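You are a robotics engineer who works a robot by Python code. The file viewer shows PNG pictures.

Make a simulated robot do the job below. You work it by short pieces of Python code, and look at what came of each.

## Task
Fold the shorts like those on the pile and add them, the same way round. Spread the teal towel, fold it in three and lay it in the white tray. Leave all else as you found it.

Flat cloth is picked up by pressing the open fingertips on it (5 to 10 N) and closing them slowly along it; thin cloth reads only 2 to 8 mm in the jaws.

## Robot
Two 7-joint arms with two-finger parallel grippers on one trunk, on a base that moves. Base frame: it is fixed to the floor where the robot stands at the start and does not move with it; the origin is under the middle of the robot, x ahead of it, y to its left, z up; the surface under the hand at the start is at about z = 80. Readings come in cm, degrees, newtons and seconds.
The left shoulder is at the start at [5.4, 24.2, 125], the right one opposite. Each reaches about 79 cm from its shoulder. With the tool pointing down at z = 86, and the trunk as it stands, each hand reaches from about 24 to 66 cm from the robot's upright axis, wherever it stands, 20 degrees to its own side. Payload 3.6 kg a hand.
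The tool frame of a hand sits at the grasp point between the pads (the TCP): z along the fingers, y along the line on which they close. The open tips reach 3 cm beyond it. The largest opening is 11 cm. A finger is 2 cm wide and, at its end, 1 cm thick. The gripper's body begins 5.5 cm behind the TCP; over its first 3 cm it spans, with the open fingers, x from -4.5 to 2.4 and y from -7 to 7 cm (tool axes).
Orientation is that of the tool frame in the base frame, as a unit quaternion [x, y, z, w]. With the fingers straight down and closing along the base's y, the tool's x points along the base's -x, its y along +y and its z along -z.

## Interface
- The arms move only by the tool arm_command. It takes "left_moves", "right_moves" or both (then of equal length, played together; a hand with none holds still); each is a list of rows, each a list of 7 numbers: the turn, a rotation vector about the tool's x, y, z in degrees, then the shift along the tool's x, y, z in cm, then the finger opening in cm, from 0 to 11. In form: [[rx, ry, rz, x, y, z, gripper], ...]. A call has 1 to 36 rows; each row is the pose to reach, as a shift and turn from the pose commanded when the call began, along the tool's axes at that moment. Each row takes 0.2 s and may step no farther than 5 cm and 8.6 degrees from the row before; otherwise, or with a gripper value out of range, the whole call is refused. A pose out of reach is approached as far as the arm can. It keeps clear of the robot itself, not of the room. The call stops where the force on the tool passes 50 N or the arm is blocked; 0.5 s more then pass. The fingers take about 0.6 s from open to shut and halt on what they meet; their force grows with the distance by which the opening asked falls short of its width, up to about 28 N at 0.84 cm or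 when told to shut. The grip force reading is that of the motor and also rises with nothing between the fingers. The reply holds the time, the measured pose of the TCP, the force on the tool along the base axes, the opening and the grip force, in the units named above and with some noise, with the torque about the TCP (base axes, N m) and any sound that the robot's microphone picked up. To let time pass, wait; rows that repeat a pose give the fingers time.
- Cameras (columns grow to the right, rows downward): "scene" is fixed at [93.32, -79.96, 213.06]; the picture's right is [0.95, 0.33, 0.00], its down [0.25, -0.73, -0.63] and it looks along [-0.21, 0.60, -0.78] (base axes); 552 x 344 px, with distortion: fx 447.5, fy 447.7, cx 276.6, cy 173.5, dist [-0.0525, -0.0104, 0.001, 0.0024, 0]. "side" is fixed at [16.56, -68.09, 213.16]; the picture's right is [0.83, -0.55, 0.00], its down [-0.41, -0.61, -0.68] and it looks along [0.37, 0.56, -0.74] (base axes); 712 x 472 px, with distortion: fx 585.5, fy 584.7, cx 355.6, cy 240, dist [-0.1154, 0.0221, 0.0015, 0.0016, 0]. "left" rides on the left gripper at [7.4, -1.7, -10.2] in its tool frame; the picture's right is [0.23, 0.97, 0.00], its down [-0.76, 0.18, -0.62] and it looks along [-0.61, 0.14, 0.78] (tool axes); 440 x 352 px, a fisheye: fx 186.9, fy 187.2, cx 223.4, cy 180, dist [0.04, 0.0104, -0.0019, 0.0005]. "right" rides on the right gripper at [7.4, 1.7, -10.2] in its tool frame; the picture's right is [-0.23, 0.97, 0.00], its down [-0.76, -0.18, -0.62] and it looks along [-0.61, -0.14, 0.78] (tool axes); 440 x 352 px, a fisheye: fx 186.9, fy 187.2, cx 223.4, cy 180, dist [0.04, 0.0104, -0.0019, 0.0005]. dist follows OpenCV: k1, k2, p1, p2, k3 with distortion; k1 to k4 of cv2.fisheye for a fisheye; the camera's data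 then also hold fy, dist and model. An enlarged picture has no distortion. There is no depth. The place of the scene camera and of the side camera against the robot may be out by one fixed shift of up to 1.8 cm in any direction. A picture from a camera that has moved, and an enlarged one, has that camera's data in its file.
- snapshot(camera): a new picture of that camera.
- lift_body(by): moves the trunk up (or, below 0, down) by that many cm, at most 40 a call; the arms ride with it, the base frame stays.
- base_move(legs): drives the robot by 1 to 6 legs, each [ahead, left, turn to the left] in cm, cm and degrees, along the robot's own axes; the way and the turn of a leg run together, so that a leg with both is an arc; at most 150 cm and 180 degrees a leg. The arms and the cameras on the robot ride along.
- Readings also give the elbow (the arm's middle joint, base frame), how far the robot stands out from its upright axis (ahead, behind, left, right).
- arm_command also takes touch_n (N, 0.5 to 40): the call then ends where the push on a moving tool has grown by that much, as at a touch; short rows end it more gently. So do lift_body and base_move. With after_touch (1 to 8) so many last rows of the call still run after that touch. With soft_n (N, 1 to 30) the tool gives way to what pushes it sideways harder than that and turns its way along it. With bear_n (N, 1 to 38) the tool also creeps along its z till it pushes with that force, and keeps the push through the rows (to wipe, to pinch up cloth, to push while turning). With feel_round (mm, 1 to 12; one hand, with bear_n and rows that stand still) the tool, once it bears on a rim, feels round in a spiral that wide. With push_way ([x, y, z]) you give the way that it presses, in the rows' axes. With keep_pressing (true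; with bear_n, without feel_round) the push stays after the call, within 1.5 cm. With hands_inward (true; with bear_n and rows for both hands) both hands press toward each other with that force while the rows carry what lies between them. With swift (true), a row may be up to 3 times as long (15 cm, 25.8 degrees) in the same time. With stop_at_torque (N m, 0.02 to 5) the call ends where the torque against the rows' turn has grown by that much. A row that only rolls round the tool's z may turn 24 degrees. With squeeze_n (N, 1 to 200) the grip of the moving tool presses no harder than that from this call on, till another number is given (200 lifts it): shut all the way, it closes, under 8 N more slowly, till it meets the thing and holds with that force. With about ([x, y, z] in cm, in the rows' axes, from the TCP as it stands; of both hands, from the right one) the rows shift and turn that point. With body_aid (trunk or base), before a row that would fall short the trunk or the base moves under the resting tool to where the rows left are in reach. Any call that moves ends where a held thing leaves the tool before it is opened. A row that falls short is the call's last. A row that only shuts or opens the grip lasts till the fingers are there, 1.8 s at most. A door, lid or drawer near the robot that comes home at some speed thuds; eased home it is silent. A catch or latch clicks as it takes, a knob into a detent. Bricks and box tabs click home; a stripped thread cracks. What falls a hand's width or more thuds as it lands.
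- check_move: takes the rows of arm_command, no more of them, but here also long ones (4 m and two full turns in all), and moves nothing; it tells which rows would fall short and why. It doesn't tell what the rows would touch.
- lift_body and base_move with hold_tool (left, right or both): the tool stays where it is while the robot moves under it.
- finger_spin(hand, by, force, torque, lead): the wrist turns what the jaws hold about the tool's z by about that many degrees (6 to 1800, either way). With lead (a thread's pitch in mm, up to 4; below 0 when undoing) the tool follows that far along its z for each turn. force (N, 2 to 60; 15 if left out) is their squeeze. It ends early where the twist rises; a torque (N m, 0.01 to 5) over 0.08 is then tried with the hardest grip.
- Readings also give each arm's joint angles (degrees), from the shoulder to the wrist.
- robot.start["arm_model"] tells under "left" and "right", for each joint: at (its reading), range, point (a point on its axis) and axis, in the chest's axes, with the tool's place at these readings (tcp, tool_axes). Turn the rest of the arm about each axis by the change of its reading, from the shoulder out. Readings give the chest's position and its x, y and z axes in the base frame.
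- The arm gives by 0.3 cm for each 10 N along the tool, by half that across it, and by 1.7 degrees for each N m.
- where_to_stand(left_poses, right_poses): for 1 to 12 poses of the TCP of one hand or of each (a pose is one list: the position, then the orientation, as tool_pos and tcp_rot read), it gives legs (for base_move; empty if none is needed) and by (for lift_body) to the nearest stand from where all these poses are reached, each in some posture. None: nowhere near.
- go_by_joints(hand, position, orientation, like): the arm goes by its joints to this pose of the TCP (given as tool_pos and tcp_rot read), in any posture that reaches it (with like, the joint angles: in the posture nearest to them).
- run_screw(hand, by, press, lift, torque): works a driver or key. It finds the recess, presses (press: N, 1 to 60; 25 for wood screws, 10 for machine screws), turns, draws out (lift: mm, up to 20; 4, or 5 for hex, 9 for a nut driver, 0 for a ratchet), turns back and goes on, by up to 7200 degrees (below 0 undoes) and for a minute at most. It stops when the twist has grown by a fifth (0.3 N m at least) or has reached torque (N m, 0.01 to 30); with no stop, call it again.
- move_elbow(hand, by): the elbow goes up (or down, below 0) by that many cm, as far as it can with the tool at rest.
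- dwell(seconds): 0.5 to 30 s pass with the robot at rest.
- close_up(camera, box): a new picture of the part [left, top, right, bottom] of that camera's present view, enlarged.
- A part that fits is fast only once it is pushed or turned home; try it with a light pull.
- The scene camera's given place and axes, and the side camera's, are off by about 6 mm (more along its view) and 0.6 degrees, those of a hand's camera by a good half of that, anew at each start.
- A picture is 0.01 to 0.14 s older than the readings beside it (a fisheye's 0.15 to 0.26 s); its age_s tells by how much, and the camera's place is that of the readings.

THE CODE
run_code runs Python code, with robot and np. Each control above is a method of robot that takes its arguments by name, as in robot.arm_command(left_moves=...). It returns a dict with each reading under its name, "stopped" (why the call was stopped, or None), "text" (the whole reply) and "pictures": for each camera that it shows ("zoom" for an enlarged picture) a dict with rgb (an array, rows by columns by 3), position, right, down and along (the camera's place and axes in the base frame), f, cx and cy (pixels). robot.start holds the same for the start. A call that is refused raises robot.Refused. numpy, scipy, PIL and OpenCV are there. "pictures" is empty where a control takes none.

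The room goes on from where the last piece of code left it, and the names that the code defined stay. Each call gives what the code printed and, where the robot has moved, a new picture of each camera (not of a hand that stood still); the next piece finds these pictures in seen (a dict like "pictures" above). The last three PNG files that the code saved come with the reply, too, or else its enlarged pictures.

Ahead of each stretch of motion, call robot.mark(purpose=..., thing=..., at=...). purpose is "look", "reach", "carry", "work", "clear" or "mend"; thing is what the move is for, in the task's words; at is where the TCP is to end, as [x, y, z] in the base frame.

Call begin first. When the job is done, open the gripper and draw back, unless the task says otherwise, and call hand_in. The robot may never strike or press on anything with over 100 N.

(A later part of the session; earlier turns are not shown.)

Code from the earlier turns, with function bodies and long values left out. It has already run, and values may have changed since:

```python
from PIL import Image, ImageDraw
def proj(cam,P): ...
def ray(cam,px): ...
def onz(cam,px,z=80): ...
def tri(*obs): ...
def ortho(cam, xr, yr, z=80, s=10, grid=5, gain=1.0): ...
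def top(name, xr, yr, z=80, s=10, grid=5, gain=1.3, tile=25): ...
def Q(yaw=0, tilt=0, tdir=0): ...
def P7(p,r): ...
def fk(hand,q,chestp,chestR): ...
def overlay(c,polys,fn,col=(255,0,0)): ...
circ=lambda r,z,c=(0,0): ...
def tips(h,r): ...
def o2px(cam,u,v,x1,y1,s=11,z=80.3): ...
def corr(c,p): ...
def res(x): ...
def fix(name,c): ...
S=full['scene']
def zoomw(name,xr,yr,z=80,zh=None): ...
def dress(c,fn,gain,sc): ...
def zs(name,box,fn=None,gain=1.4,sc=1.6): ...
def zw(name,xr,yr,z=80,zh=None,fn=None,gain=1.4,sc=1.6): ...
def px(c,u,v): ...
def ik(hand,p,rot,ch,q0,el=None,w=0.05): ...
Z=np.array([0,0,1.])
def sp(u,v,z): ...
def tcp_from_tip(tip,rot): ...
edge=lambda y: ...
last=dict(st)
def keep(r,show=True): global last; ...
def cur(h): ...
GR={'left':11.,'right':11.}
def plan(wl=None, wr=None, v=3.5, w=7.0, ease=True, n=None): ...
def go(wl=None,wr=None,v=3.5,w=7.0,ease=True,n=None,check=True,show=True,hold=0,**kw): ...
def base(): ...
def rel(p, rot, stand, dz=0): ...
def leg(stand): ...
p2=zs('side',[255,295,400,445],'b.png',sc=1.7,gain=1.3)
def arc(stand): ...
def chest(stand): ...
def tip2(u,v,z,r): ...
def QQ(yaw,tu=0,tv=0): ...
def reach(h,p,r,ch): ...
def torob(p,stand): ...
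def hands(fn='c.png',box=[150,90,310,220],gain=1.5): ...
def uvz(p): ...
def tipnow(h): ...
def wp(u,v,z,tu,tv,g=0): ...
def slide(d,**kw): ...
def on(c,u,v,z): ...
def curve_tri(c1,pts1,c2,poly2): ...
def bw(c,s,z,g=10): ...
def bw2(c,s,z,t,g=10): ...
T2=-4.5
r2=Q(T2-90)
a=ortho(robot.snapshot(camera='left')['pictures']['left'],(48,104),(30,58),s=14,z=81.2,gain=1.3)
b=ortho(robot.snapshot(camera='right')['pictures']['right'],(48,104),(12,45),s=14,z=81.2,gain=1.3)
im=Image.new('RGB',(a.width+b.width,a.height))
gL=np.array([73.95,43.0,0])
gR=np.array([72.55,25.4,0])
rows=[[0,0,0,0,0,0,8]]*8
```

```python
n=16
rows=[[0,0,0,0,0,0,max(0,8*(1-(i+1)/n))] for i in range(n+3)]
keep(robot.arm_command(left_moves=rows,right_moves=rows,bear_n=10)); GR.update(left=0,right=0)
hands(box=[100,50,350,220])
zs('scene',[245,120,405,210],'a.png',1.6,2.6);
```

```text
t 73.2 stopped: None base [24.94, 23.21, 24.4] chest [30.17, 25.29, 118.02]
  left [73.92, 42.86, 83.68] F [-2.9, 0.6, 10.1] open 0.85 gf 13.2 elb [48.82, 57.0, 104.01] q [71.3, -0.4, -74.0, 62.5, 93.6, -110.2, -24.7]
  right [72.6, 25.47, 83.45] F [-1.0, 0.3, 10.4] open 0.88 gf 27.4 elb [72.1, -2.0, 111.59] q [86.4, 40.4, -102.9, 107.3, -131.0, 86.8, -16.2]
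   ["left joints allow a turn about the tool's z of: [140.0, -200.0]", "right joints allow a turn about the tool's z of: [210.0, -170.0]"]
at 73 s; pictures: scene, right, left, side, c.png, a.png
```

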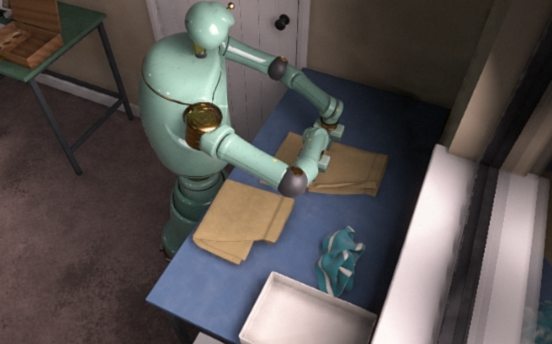

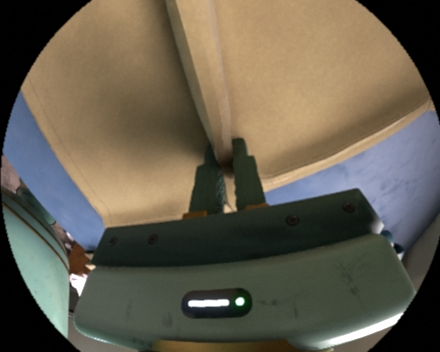

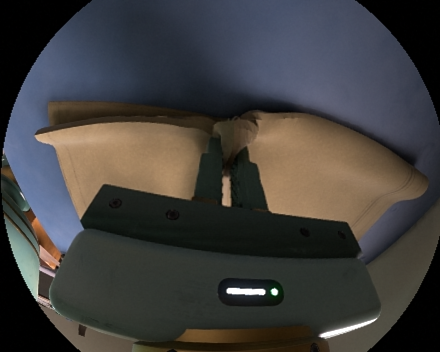

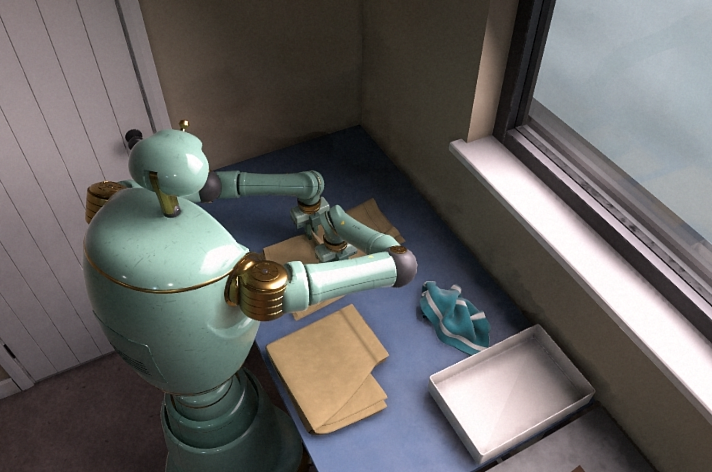

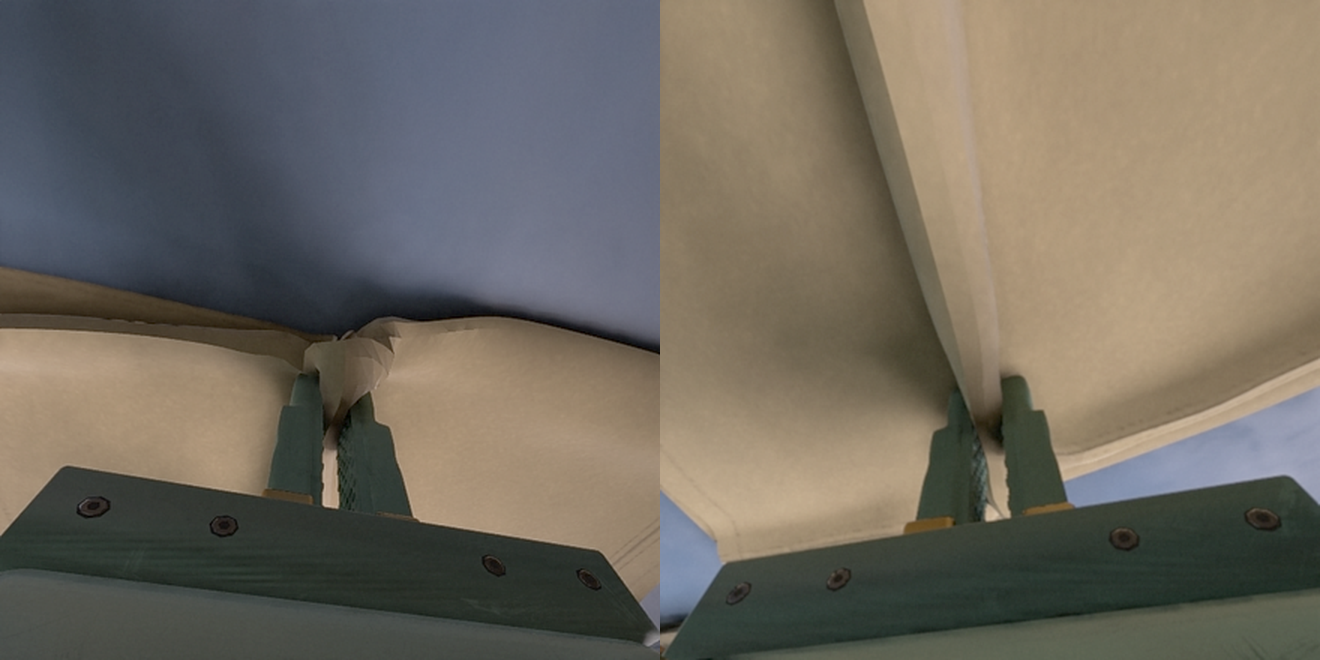

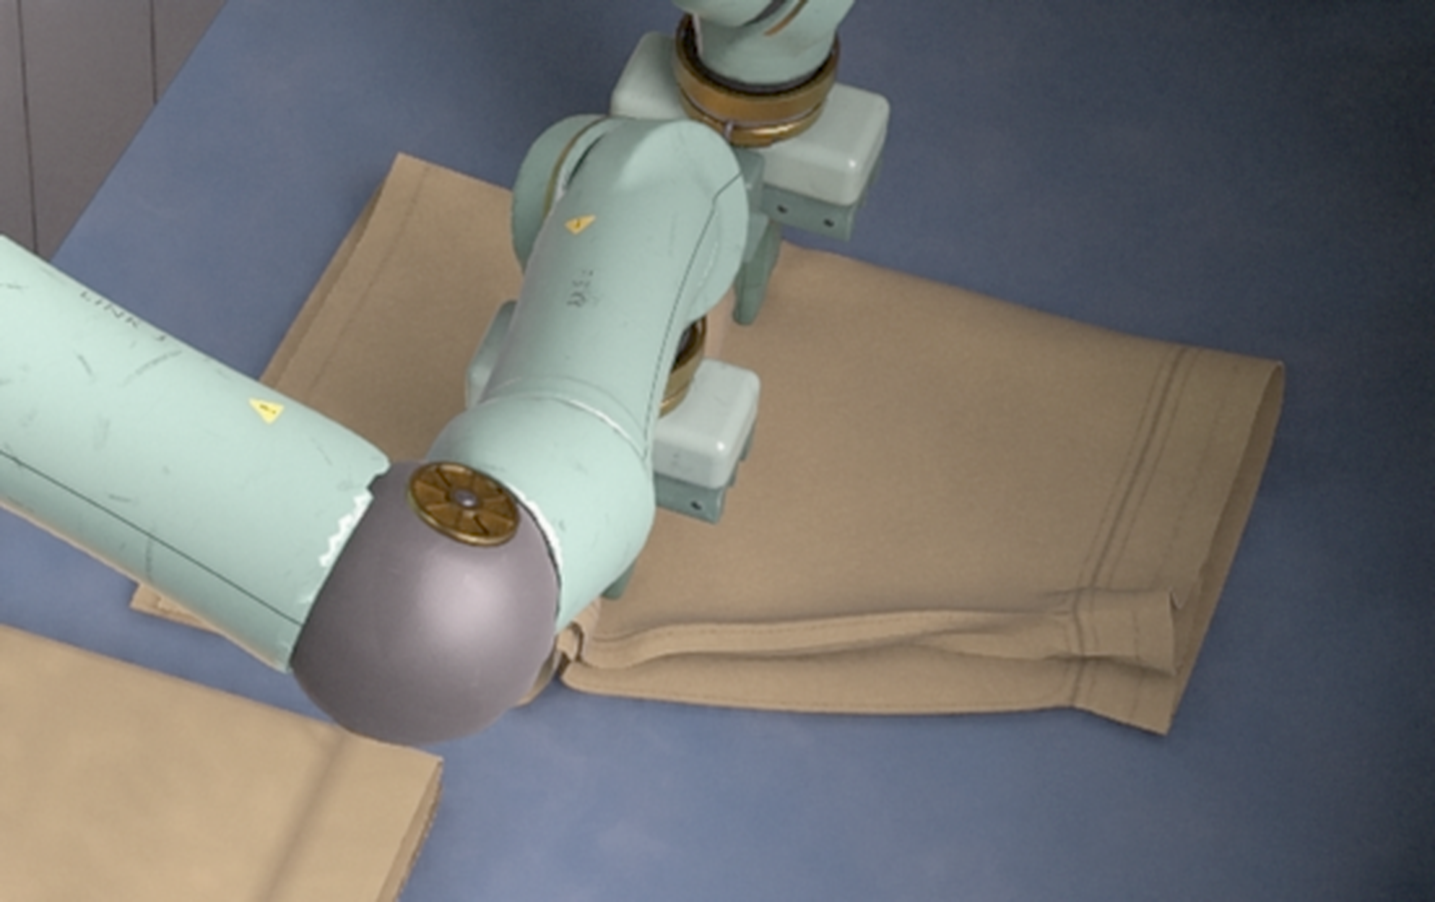

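```python
tl,tr=tipnow('left'),tipnow('right'); print(tl,tr,np.linalg.norm(tl-tr))
def w2(tip,yaw,t,g=0): r=Q(yaw-90,t,yaw); return (tcp_from_tip(np.array(tip,float),r),r,g)
U2=np.array([np.cos(np.radians(T2)),np.sin(np.radians(T2)),0])
wl=[w2(tl+5*Z,T2,0),w2(tl+16*Z-0.5*U2,T2,14),w2(tl+28.3*Z-1.5*U2,T2,30)]
wr=[w2(tr+5.1*Z,T2,0),w2(tr+16.2*Z-0.5*U2,T2,14),w2(tr+28.5*Z-1.5*U2,T2,30)]
robot.mark(purpose='carry',thing='shorts, by the crease, to the pile',at=wl[-1][0].tolist())
go(wl,wr,v=2.0)
zs('scene',[245,70,405,210],'a.png',1.6,2.6); zs('side',[250,110,450,310],'b.png',1.5,1.5)
hands(box=[100,20,350,220])
```

```text
[73.92512381 42.8810172  80.680078  ] [72.59592518 25.47440489 80.450006  ] 17.45880449177241
t 77.4 stopped: None base [24.94, 23.21, 24.4] chest [30.33, 25.33, 117.97]
  left [71.02, 43.24, 111.19] F [-3.3, -2.1, 0.6] open 0.82 gf 12.7 elb [47.38, 66.4, 115.88] q [93.3, 16.0, -64.9, 105.6, 106.2, -119.7, 3.6]
  right [69.57, 25.82, 111.18] F [0.0, 2.3, -1.2] open 0.88 gf 26.9 elb [70.3, -0.32, 130.61] q [128.1, 35.5, -98.2, 130.6, -132.9, 120.8, -10.5]
   ["left joints allow a turn about the tool's z of: [190.0, -170.0]", "right joints allow a turn about the tool's z of: [200.0, -170.0]"]
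at 79 s; pictures: scene, right, left, side, a.png, b.png, c.png
```

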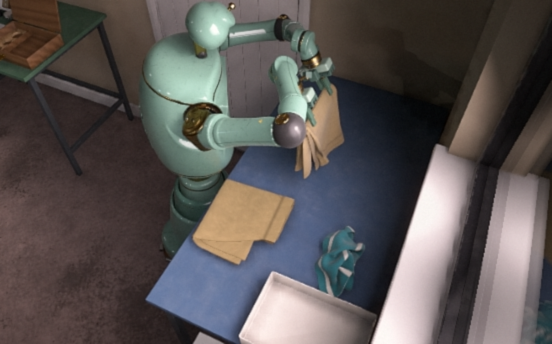

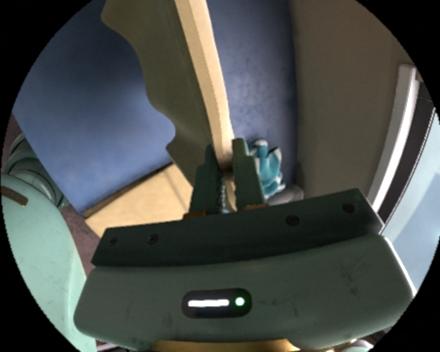

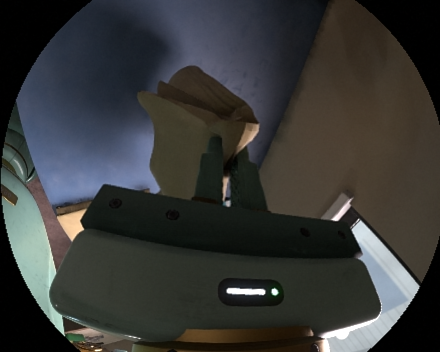

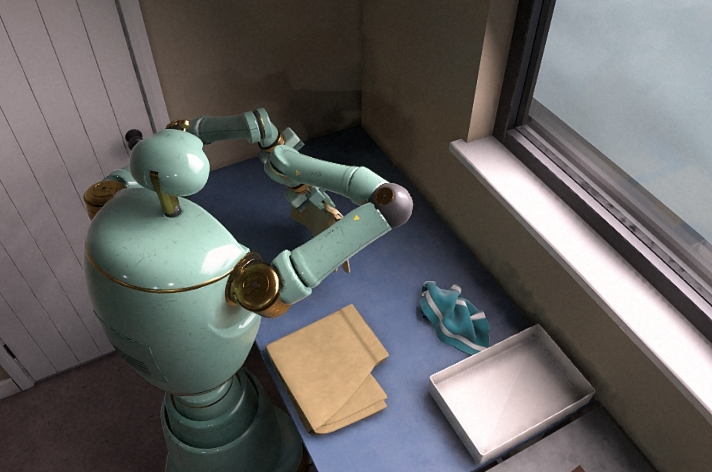

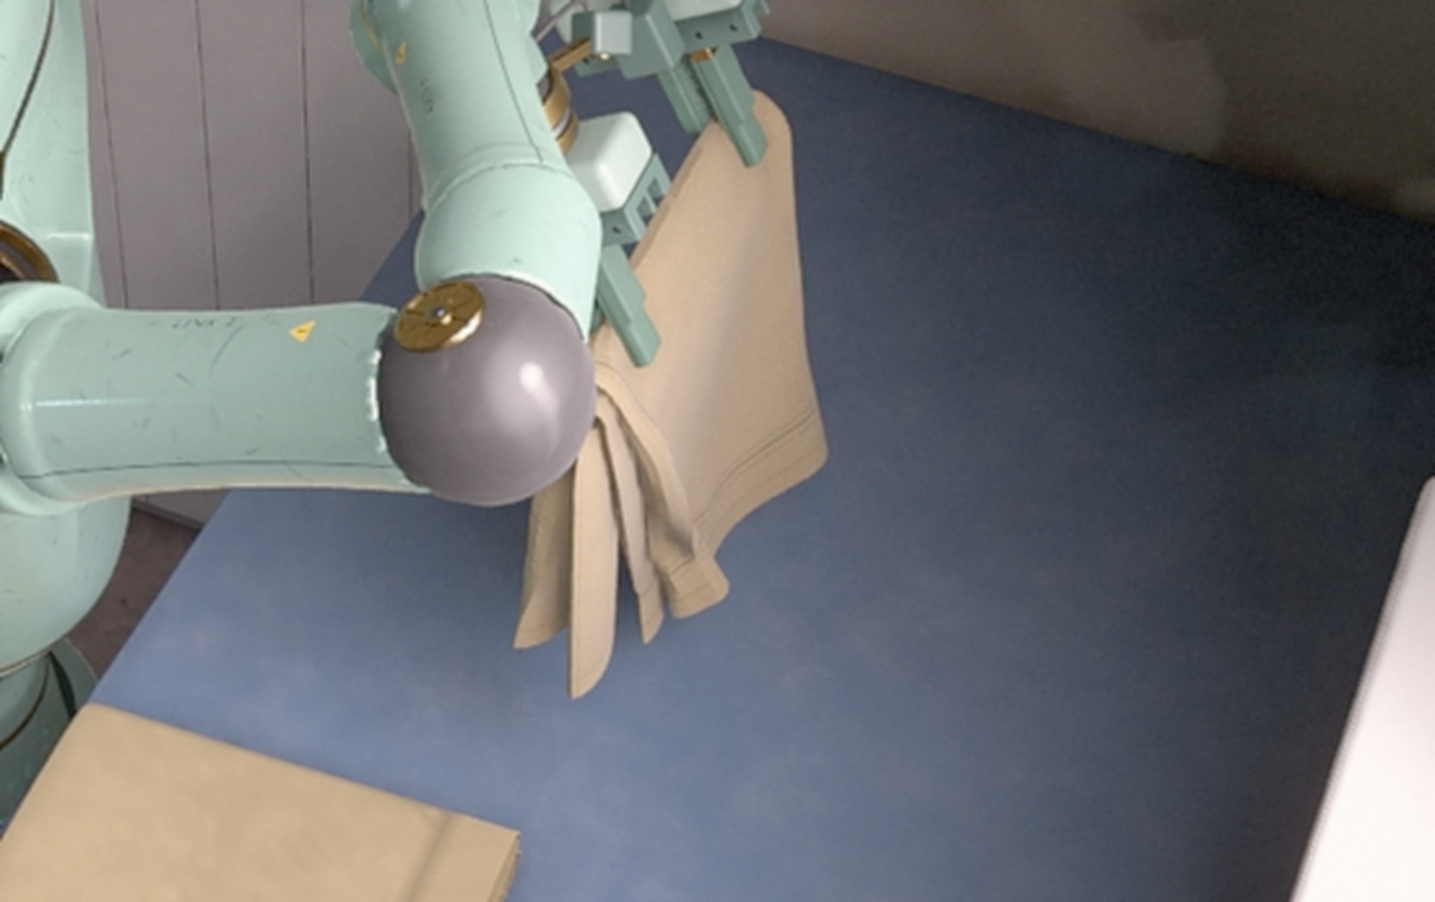

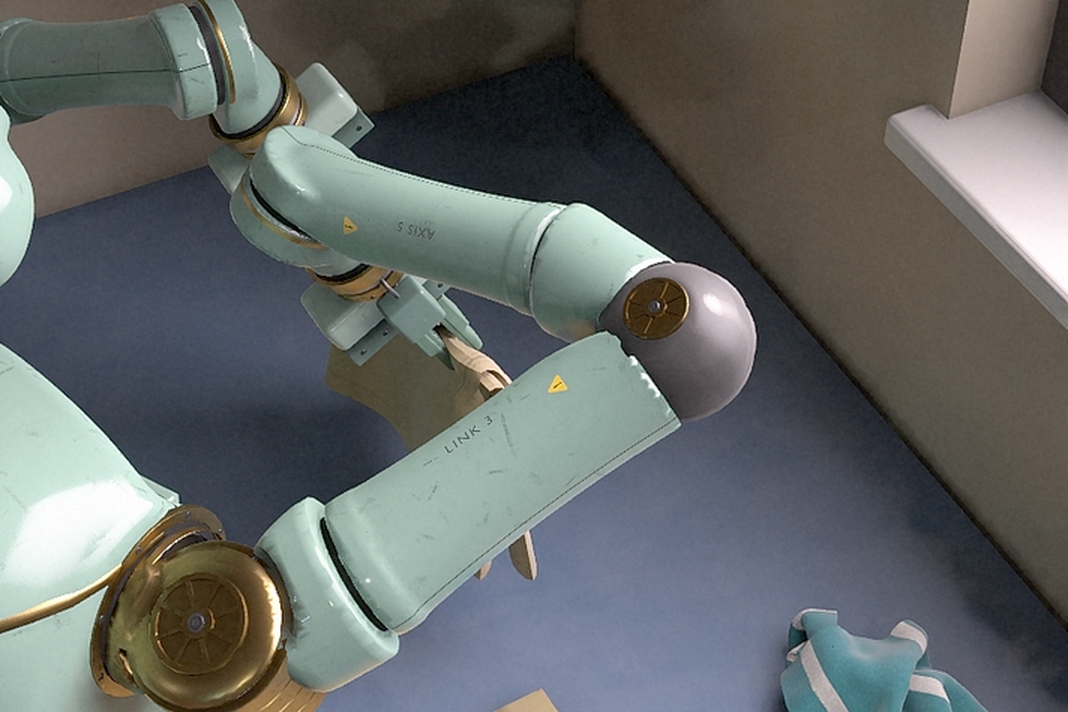

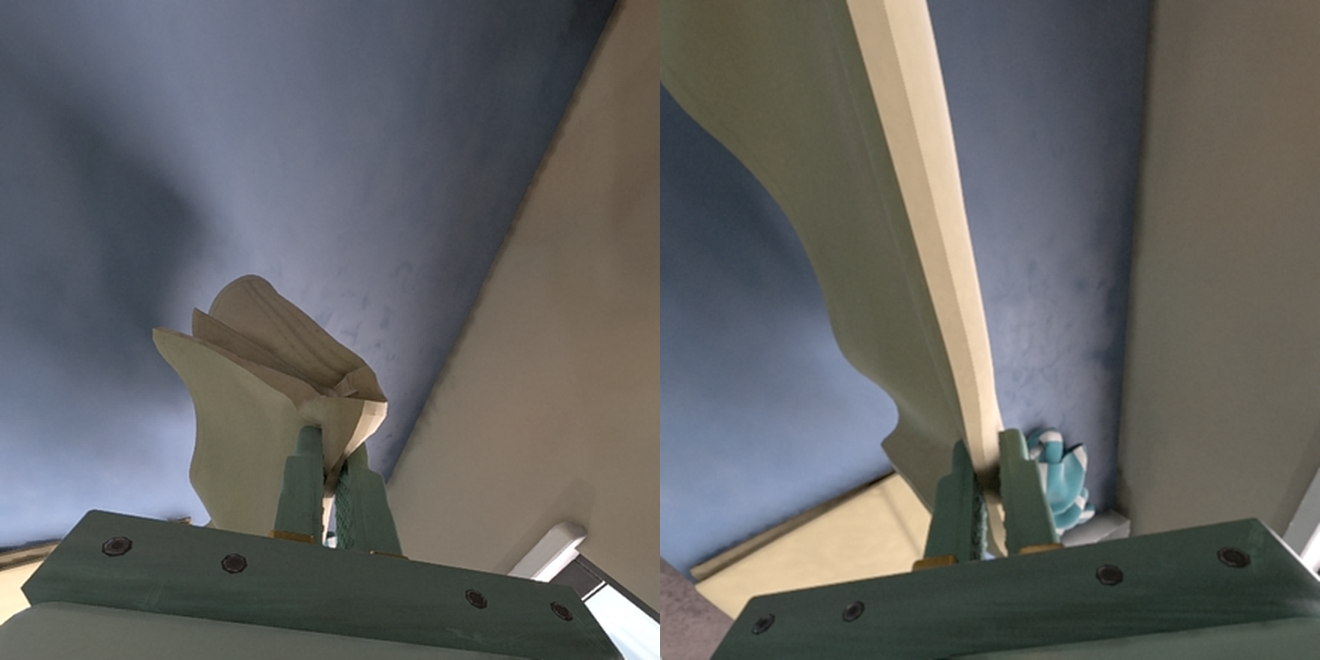

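```python
Bz=zs('scene',[245,70,405,210],None,1.6,2.6); Lz_=zs('left',[100,20,350,220],None,1.5,1.5)
print('waist fold',tri(px(Bz,828,462),px(Lz_,248,278)))
print(tipnow('left'),tipnow('right'))
T3=-2.7; U3=np.array([np.cos(np.radians(T3)),np.sin(np.radians(T3)),0]); V3=np.array([-U3[1],U3[0],0])
for stand in [(-3,3,-2.7),(-5,3,-2.7)]:
    ch=chest(stand)
    for h,y in(('left',9.9),('right',-7.4)):
        q=np.array(last[h+'_joint angles'])
        for x,z,t in[(70,107,30),(58,95,42),(45.8,84.5,60),(39,87,60)]:
            p,r,_=w2(np.array([45.8,0,z])+y*V3+(x-45.8)*U3,T3,t); q,e,pts=ik(h,p,r,ch,q); print(stand,h,reach(h,p,r,ch),q.round(0),round(e,2),'wrist',torob(pts[5],stand),'elb',torob(pts[3],stand))
```

```text
waist fold (array([78.66709603, 46.23187303, 82.64574656]), [np.float64(0.9846214816745036), np.float64(0.9846214816745104)])
[ 72.51175063  43.11570643 108.59014785] [ 71.06578447  25.69411908 108.58254301]
(-3, 3, -2.7) left 57.5 [ 99.   5. -69.  46.  87. -98. -23.] 0.0 wrist [ 62.1   9.2 126.1] elb [ 38.5  24.5 119.1]
(-3, 3, -2.7) left 42.5 [  78.   26.  -76.  102.   64. -102.   12.] 0.0 wrist [ 46.4   9.2 111.3] elb [ 34.8  35.5 108.1]
(-3, 3, -2.7) left 35.2 [  57.   31.  -93.  120.   22. -109.   38.] 0.0 wrist [29.8  9.2 95.5] elb [28.2 37.9 98.8]
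(-3, 3, -2.7) left 29.5 [  47.   31.  -90.  133.   22. -125.   40.] 0.0 wrist [23.   9.2 98. ] elb [24.8 38.  95.7]
(-3, 3, -2.7) right 57.9 [ 109.    5.  -94.   44. -125.   85.  -74.] 0.01 wrist [ 62.1  -8.1 126. ] elb [ 38.  -23.8 123.1]
(-3, 3, -2.7) right 42.9 [  98.   25. -100.  101. -161.   86.  -29.] 0.0 wrist [ 46.4  -8.1 111.3] elb [ 36.5 -34.8 116.6]
(-3, 3, -2.7) right 35.6 [ 116.   -9. -144.  115. -161.   88.   33.] 5.44 wrist [32.3 -3.2 99.8] elb [ 37.  -17.6 124.4]
(-3, 3, -2.7) right 30.0 [ 123.  -20. -144.  129. -161.   98.   47.] 4.27 wrist [ 24.1  -3.9 101.4] elb [ 34.3 -11.8 127.4]
(-5, 3, -2.7) left 59.4 [102.  -1. -71.  31.  87. -91. -32.] 0.01 wrist [ 64.1   9.3 126.1] elb [ 38.3  21.2 120.6]
(-5, 3, -2.7) left 44.3 [ 80.  25. -77.  97.  64. -97.   9.] 0.0 wrist [ 48.4   9.3 111.3] elb [ 35.3  35.  109. ]
(-5, 3, -2.7) left 36.4 [  59.   31.  -92.  117.   22. -105.   36.] 0.0 wrist [31.8  9.3 95.5] elb [28.8 37.8 99.5]
(-5, 3, -2.7) left 30.6 [  50.   32.  -89.  130.   23. -121.   38.] 0.0 wrist [25.   9.3 98. ] elb [25.8 38.2 96.7]
(-5, 3, -2.7) right 59.8 [ 108.   -3.  -92.   26. -123.   84.  -83.] 0.01 wrist [ 64.1  -8.  126. ] elb [ 37.8 -19.5 122.4]
(-5, 3, -2.7) right 44.7 [  95.   24.  -97.   95. -161.   86.  -33.] 0.0 wrist [ 48.4  -8.  111.3] elb [ 36.6 -34.1 115.5]
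(-5, 3, -2.7) right 36.9 [ 115.   -6. -144.  111. -161.   85.   30.] 5.27 wrist [34.5 -3.4 99.7] elb [ 37.4 -18.8 124. ]
(-5, 3, -2.7) right 31.1 [ 122.  -18. -144.  126. -161.   96.   44.] 4.44 wrist [ 25.9  -3.5 101.4] elb [ 34.8 -12.9 127.3]
at 81 s; pictures: 202_zoom.png, 203_zoom.png
```

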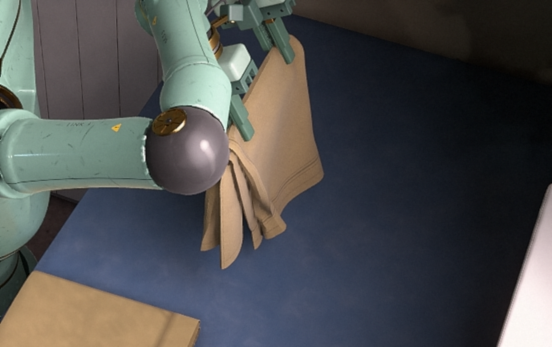

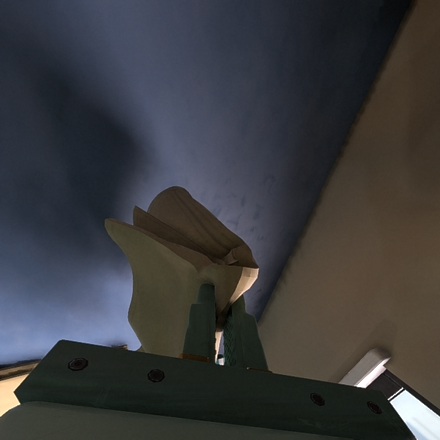

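```python
for stand in [(-3,3,-2.7),(-3,10,-2.7),(-3,10,-12),(-3,15,-15),(-3,5,10)]:
    ch=chest(stand)
    for tf in (40,50):
        s=''
        for h,y in(('left',9.9),('right',-7.4)):
            q=np.array(last[h+'_joint angles']); s+=' | '+h
            for x,z,t in[(69,107,30),(58,95,(30+tf)/2),(45.5,84.5,tf),(40,87,tf)]:
                p,r,_=w2(np.array([45.8,0,z])+y*V3+(x-45.8)*U3,T3,t); q,e,pts=ik(h,p,r,ch,q); s+=f' [{reach(h,p,r,ch)} e{e:.1f} q3 {q[2]:.0f} q5 {q[4]:.0f}]'
        print(stand,tf,s)
```

```text
(-3, 3, -2.7) 40  | left [56.6 e0.0 q3 -68 q5 87] [44.2 e0.0 q3 -75 q5 74] [35.2 e0.0 q3 -85 q5 52] [29.9 e0.0 q3 -85 q5 60] | right [56.9 e0.0 q3 -95 q5 -125] [44.6 e0.0 q3 -99 q5 -151] [35.7 e0.3 q3 -144 q5 -161] [30.4 e0.4 q3 -144 q5 -161]
(-3, 3, -2.7) 50  | left [56.6 e0.0 q3 -68 q5 87] [42.9 e0.0 q3 -75 q5 67] [34.6 e0.0 q3 -88 q5 36] [29.5 e0.0 q3 -84 q5 41] | right [56.9 e0.0 q3 -95 q5 -125] [43.3 e0.0 q3 -99 q5 -159] [35.0 e3.0 q3 -144 q5 -161] [29.9 e2.5 q3 -144 q5 -161]
(-3, 10, -2.7) 40  | left [59.1 e0.0 q3 -72 q5 87] [47.4 e0.0 q3 -82 q5 76] [39.0 e0.0 q3 -93 q5 58] [34.2 e0.0 q3 -93 q5 67] | right [55.7 e0.0 q3 -95 q5 -124] [42.9 e0.0 q3 -97 q5 -150] [33.4 e1.9 q3 -144 q5 -161] [27.7 e2.5 q3 -144 q5 -161]
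(-3, 10, -2.7) 50  | left [59.1 e0.0 q3 -72 q5 87] [46.2 e0.0 q3 -82 q5 68] [38.4 e0.0 q3 -94 q5 43] [33.8 e0.0 q3 -89 q5 49] | right [55.7 e0.0 q3 -95 q5 -124] [41.6 e0.0 q3 -97 q5 -158] [32.7 e5.0 q3 -144 q5 -161] [27.1 e5.2 q3 -144 q5 -161]
(-3, 10, -12) 40  | left [55.1 e0.0 q3 -68 q5 88] [43.3 e0.0 q3 -76 q5 77] [35.5 e0.0 q3 -87 q5 58] [30.9 e0.0 q3 -86 q5 71] | right [59.7 e0.0 q3 -90 q5 -121] [47.0 e0.0 q3 -92 q5 -149] [37.0 e0.7 q3 -144 q5 -161] [31.2 e1.3 q3 -144 q5 -161]
(-3, 10, -12) 50  | left [55.1 e0.0 q3 -68 q5 88] [42.1 e0.0 q3 -76 q5 70] [35.1 e0.0 q3 -89 q5 44] [30.7 e0.0 q3 -82 q5 49] | right [59.7 e0.0 q3 -90 q5 -121] [45.6 e0.0 q3 -91 q5 -157] [36.0 e3.8 q3 -144 q5 -161] [30.4 e4.0 q3 -144 q5 -161]
(-3, 15, -15) 40  | left [56.0 e0.0 q3 -69 q5 87] [44.8 e0.0 q3 -78 q5 78] [37.6 e0.0 q3 -89 q5 63] [33.4 e0.0 q3 -92 q5 78] | right [60.6 e0.2 q3 -86 q5 -120] [47.7 e0.0 q3 -87 q5 -149] [37.4 e1.1 q3 -144 q5 -161] [31.4 e1.9 q3 -144 q5 -161]
(-3, 15, -15) 50  | left [56.0 e0.0 q3 -69 q5 87] [43.7 e0.0 q3 -78 q5 71] [37.3 e0.0 q3 -90 q5 49] [33.4 e0.0 q3 -81 q5 54] | right [60.6 e0.2 q3 -86 q5 -120] [46.3 e0.0 q3 -85 q5 -157] [36.3 e4.3 q3 -144 q5 -161] [30.4 e5.0 q3 -144 q5 -161]
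(-3, 5, 10) 40  | left [62.8 e2.0 q3 -90 q5 103] [50.5 e0.0 q3 -101 q5 82] [41.0 e0.0 q3 -109 q5 58] [35.6 e0.0 q3 -109 q5 64] | right [51.1 e0.0 q3 -100 q5 -128] [38.5 e0.0 q3 -103 q5 -153] [30.1 e2.7 q3 -144 q5 -161] [24.8 e2.8 q3 -144 q5 -161]
(-3, 5, 10) 50  | left [62.8 e2.0 q3 -90 q5 103] [49.2 e0.0 q3 -99 q5 73] [40.0 e0.0 q3 -108 q5 44] [34.8 e0.0 q3 -106 q5 50] | right [51.1 e0.0 q3 -100 q5 -128] [37.3 e0.0 q3 -104 q5 -161] [29.8 e5.4 q3 -144 q5 -161] [24.8 e4.9 q3 -144 q5 -161]
at 81 s; pictures: none, as the robot has not moved
```

```python
for stand in [(-3,-2,0),(-4,-4,2),(-4,-8,5),(-3,-6,0)]:
    ch=chest(stand)
    for tf in (35,42):
        s=''
        for h,y in(('left',9.9),('right',-7.4)):
            q=np.array(last[h+'_joint angles']); s+=' | '+h
            for x,z,t in[(69,107,30),(58,95,(30+tf)/2),(45.5,84.5,tf),(40,87,tf)]:
                p,r,_=w2(np.array([45.8,0,z])+y*V3+(x-45.8)*U3,T3,t); q,e,pts=ik(h,p,r,ch,q); s+=f' [{reach(h,p,r,ch)} e{e:.1f} q3 {q[2]:.0f} q5 {q[4]:.0f}]'
        print(stand,tf,s)
```

```text
(-3, -2, 0) 35  | left [56.4 e0.0 q3 -67 q5 87] [44.4 e0.0 q3 -73 q5 77] [35.0 e0.0 q3 -82 q5 57] [29.3 e0.0 q3 -82 q5 63] | right [57.1 e0.0 q3 -95 q5 -126] [45.9 e0.0 q3 -100 q5 -147] [37.6 e0.0 q3 -125 q5 -161] [32.7 e0.0 q3 -126 q5 -161]
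(-3, -2, 0) 42  | left [56.4 e0.0 q3 -67 q5 87] [43.4 e0.0 q3 -73 q5 72] [34.0 e0.0 q3 -82 q5 46] [28.4 e0.0 q3 -81 q5 51] | right [57.1 e0.0 q3 -95 q5 -126] [45.0 e0.0 q3 -100 q5 -153] [36.8 e0.0 q3 -141 q5 -161] [32.0 e0.0 q3 -139 q5 -161]
(-4, -4, 2) 35  | left [57.8 e0.0 q3 -68 q5 87] [45.8 e0.0 q3 -74 q5 77] [36.0 e0.0 q3 -82 q5 57] [30.2 e0.0 q3 -82 q5 62] | right [57.8 e0.0 q3 -95 q5 -126] [46.8 e0.0 q3 -100 q5 -147] [38.6 e0.0 q3 -123 q5 -161] [33.9 e0.0 q3 -124 q5 -161]
(-4, -4, 2) 42  | left [57.8 e0.0 q3 -68 q5 87] [44.8 e0.0 q3 -73 q5 72] [34.9 e0.0 q3 -82 q5 45] [29.2 e0.0 q3 -81 q5 50] | right [57.8 e0.0 q3 -95 q5 -126] [45.9 e0.0 q3 -100 q5 -152] [37.9 e0.0 q3 -138 q5 -161] [33.2 e0.0 q3 -136 q5 -161]
(-4, -8, 5) 35  | left [58.5 e0.0 q3 -67 q5 88] [46.3 e0.0 q3 -74 q5 77] [36.3 e0.0 q3 -80 q5 56] [30.3 e0.0 q3 -81 q5 60] | right [58.0 e0.0 q3 -96 q5 -127] [47.4 e0.0 q3 -100 q5 -147] [39.8 e0.0 q3 -120 q5 -161] [35.4 e0.0 q3 -120 q5 -161]
(-4, -8, 5) 42  | left [58.5 e0.0 q3 -67 q5 88] [45.3 e0.0 q3 -73 q5 72] [35.2 e0.0 q3 -79 q5 44] [29.2 e0.0 q3 -79 q5 47] | right [58.0 e0.0 q3 -96 q5 -127] [46.5 e0.0 q3 -101 q5 -152] [39.1 e0.0 q3 -133 q5 -161] [34.9 e0.0 q3 -131 q5 -160]
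(-3, -6, 0) 35  | left [55.6 e0.0 q3 -65 q5 88] [43.5 e0.0 q3 -70 q5 78] [33.8 e0.0 q3 -78 q5 56] [27.9 e0.0 q3 -78 q5 60] | right [58.5 e0.0 q3 -95 q5 -126] [47.7 e0.0 q3 -100 q5 -147] [39.8 e0.0 q3 -120 q5 -161] [35.2 e0.0 q3 -121 q5 -161]
(-3, -6, 0) 42  | left [55.6 e0.0 q3 -65 q5 88] [42.5 e0.0 q3 -70 q5 73] [32.8 e0.0 q3 -78 q5 44] [27.0 e0.0 q3 -78 q5 47] | right [58.5 e0.0 q3 -95 q5 -126] [46.8 e0.0 q3 -100 q5 -152] [39.1 e0.0 q3 -133 q5 -161] [34.6 e0.0 q3 -131 q5 -161]
at 81 s; pictures: none, as the robot has not moved
```

```python
print('green table legs',onz(S,(77,172),0).round(0),onz(S,(131,117),0).round(0))
robot.mark(purpose='carry',thing='shorts, by the crease, to the pile',at=[67.5,8.9,111.2])
r=keep(robot.base_move(legs=[arc((0.3,32.6,-1.8))],hold_tool='both'))
print(tipnow('left'),tipnow('right'))
if not r['stopped']:
    keep(robot.base_move(legs=[arc((-3,-4,0))]))
    print(tipnow('left'),tipnow('right'))
```

```text
green table legs [-81.  48.  -0.] [-74. 103.   0.]
t 86.7 stopped: None base [0.69, 31.93, -1.9] chest [6.33, 31.82, 118.04]
  left [71.2, 42.76, 111.16] F [-2.6, 1.4, 0.0] open 0.82 gf 12.6 elb [40.12, 59.69, 117.11] q [94.8, 13.2, -58.7, 59.4, 86.5, -108.3, -20.7]
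  right [69.75, 25.33, 111.14] F [-0.4, 0.4, -1.1] open 0.88 gf 26.8 elb [37.89, 8.01, 125.1] q [113.0, 2.8, -97.9, 49.9, -124.1, 89.2, -64.2]
[ 72.69640483  42.64448674 108.56241858] [ 71.23062985  25.19208319 108.53448389]
t 89.3 stopped: None base [-3.04, -3.69, 0.1] chest [2.76, -3.5, 118.04]
  left [67.22, 9.59, 111.1] F [-2.9, 1.6, 0.5] open 0.82 gf 12.5 elb [35.49, 25.42, 117.09] q [94.8, 13.2, -58.7, 59.4, 86.5, -108.3, -20.7]
  right [66.32, -7.85, 111.08] F [-0.5, 0.6, -0.9] open 0.88 gf 26.7 elb [35.09, -26.3, 125.0] q [113.0, 2.8, -97.9, 49.9, -124.1, 89.3, -64.1]
[ 68.71849166   9.52430477 108.50188397] [ 67.80677214  -7.94251547 108.47597437]
at 89 s; pictures: scene, right, left, side
```

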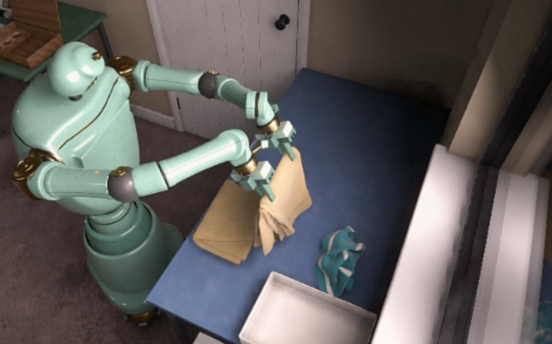

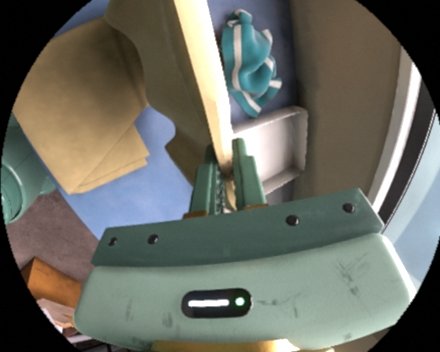

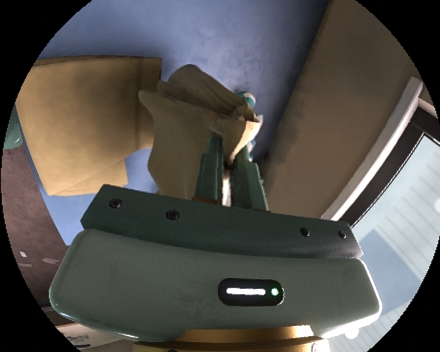

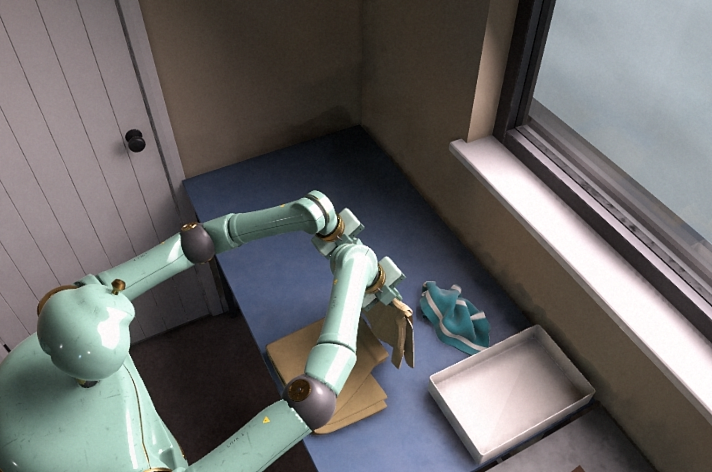

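```python
Bz=zs('scene',[235,135,335,270],'a.png',1.4,2.6); Lz_=zs('left',[120,50,280,200],'b.png',1.6,2.4); A=zs('side',[340,280,440,385],'c.png',1.5,1.5)
```

```text
at 91 s; pictures: a.png, b.png, c.png
```

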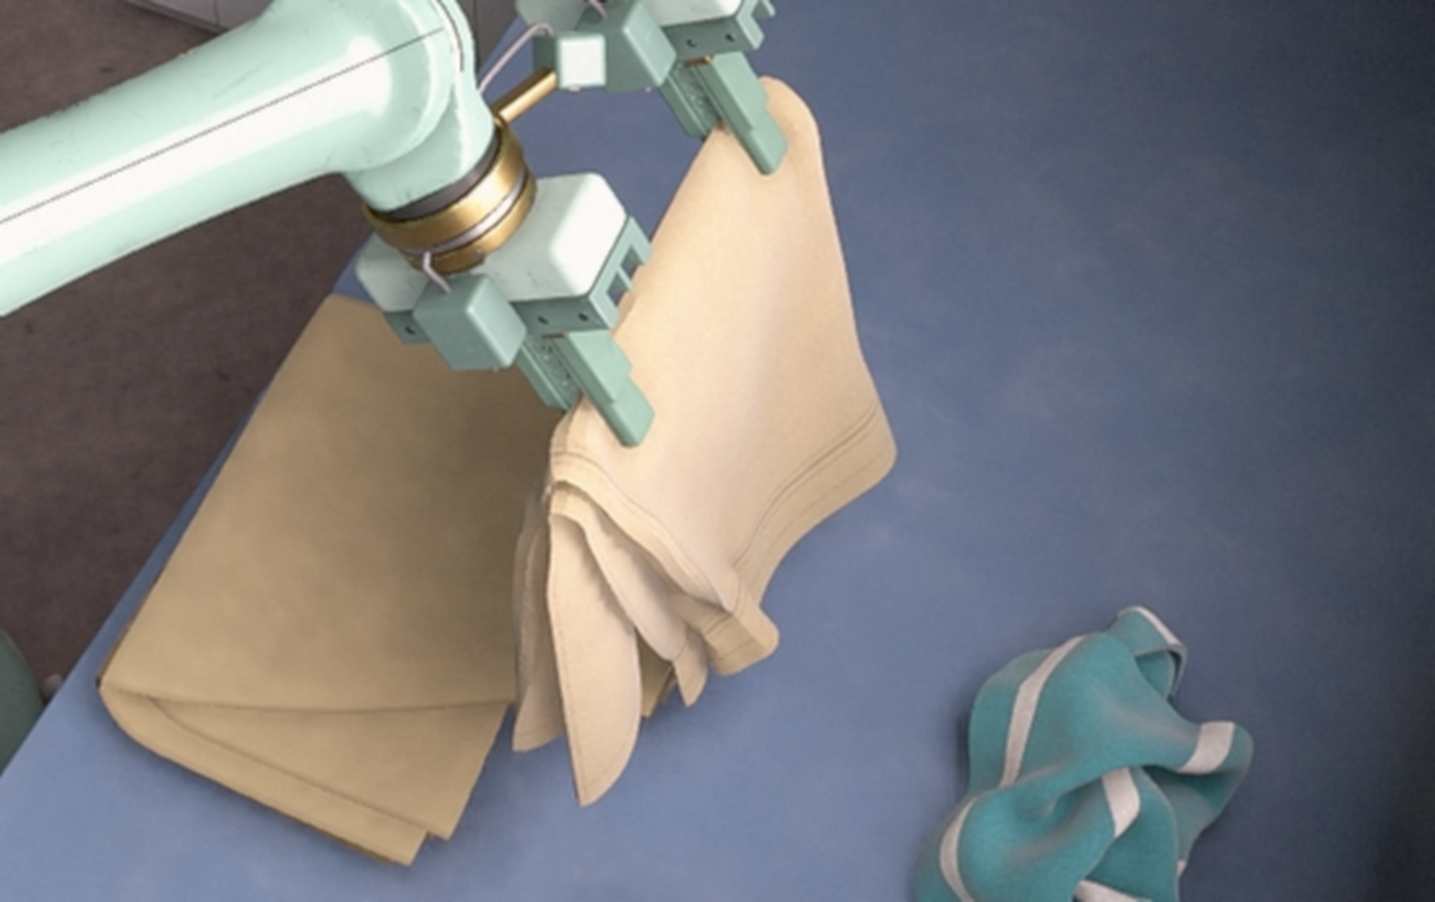

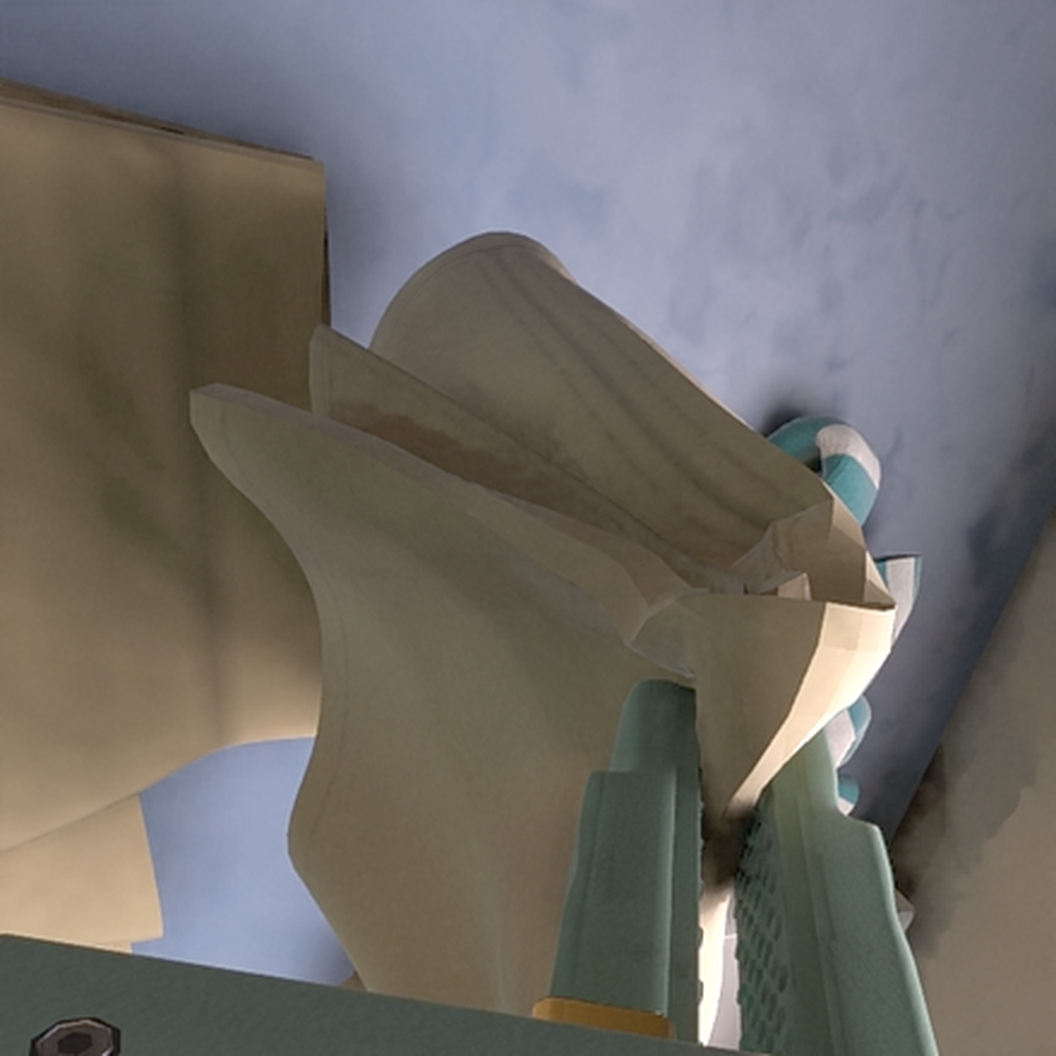

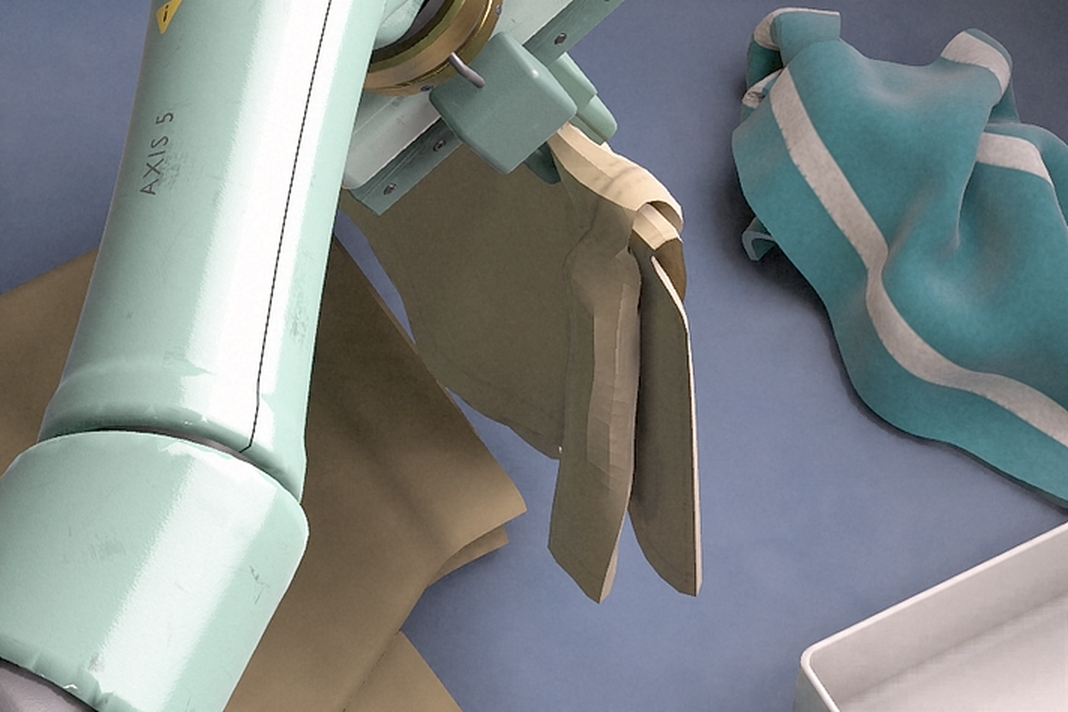

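```python
Rz_=zs('right',[90,0,260,170],'a.png',1.6,2.4)
for n,a,b in [('hem outer inner leg',px(Bz,585,805),px(A,697,595)),('hem outer outer leg',px(Bz,515,750),px(A,598,602)),('waist fold',px(Bz,893,468),px(Lz_,470,243)),('pile waist L',px(A,526,511),px(p2,931,321))]:
    try: p,e=tri(a,b); print(n,p.round(1),np.round(e,2))
    except Exception as ex: print(n,on(A,526,511,82.3))
for z in (93,92,91): print(on(Lz_,190,395,z).round(1),on(Lz_,318,325,z).round(1))
print('pile corner',on(Lz_,322,162,82.4))
```

```text
hem outer inner leg [ 68.5 -15.6  89.6] [0.06 0.06]
hem outer outer leg [ 64.7 -14.6  91.2] [0.02 0.02]
waist fold [75.1 12.6 81.7] [0.96 0.96]
pile waist L [ 16.5 -68.3 214. ] [0. 0.]
[63.9 10.  93. ] [66.7 11.7 93. ]
[64.   9.7 92. ] [66.9 11.4 92. ]
[64.1  9.5 91. ] [67.1 11.2 91. ]
pile corner [69.41192739 13.69833511 82.4       ]
at 91 s; pictures: a.png
```

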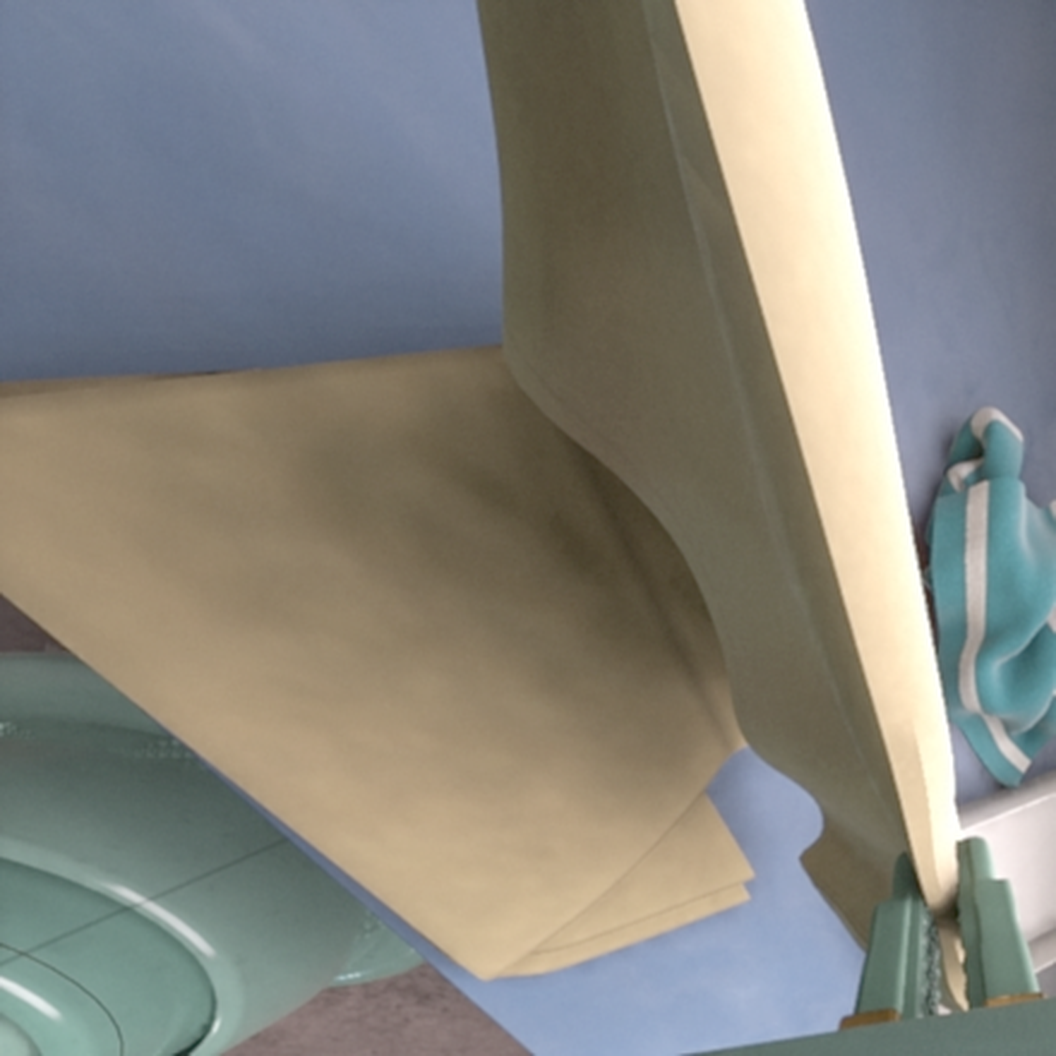

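```python
def pair(x,z,t,g=0,dy=0):
    L=np.array([45.9,10.35+dy,z])+(x-45.9)*U3
    return w2(L,T3,t,g),w2(L-17.4*V3,T3,t,g)
path=[(75,108.3,43),(73.5,104.5,43),(69.8,99.7,41),(63.3,98.3,38),(57,94,36),(51,88.2,35),(48,85.2,35)]
P=[pair(*p) for p in path]
robot.mark(purpose='carry',thing='shorts, onto the pile',at=P[-1][0][0].tolist())
r=go([p[0] for p in P],[p[1] for p in P],v=2.0,w=5)
top('scene',(35,85),(-25,25),s=16,tile=50,z=83,gain=1.2).save('a.png')
zs('scene',[180,150,330,275],'b.png',1.2,2.4)
hands(box=[60,20,380,240],gain=1.2)
```

```text
t 96.6 stopped: None base [-3.04, -3.65, 0.1] chest [2.72, -3.55, 118.04]
  left [46.23, 10.28, 87.69] F [-2.1, 0.7, 1.6] open 0.82 gf 12.1 elb [25.31, 37.9, 101.82] q [59.5, 38.5, -73.7, 119.5, 57.7, -102.4, 13.6]
  right [45.43, -7.1, 87.76] F [0.2, 0.3, 0.2] open 0.85 gf 26.9 elb [35.6, -32.28, 116.68] q [99.4, 13.2, -118.2, 109.8, -161.2, 88.9, -1.5]
   ["left joints allow a turn about the tool's z of: [220.0, -210.0]", "right joints allow a turn about the tool's z of: [170.0, -210.0]"]
at 97 s; pictures: scene, right, left, side, a.png, b.png, c.png
```

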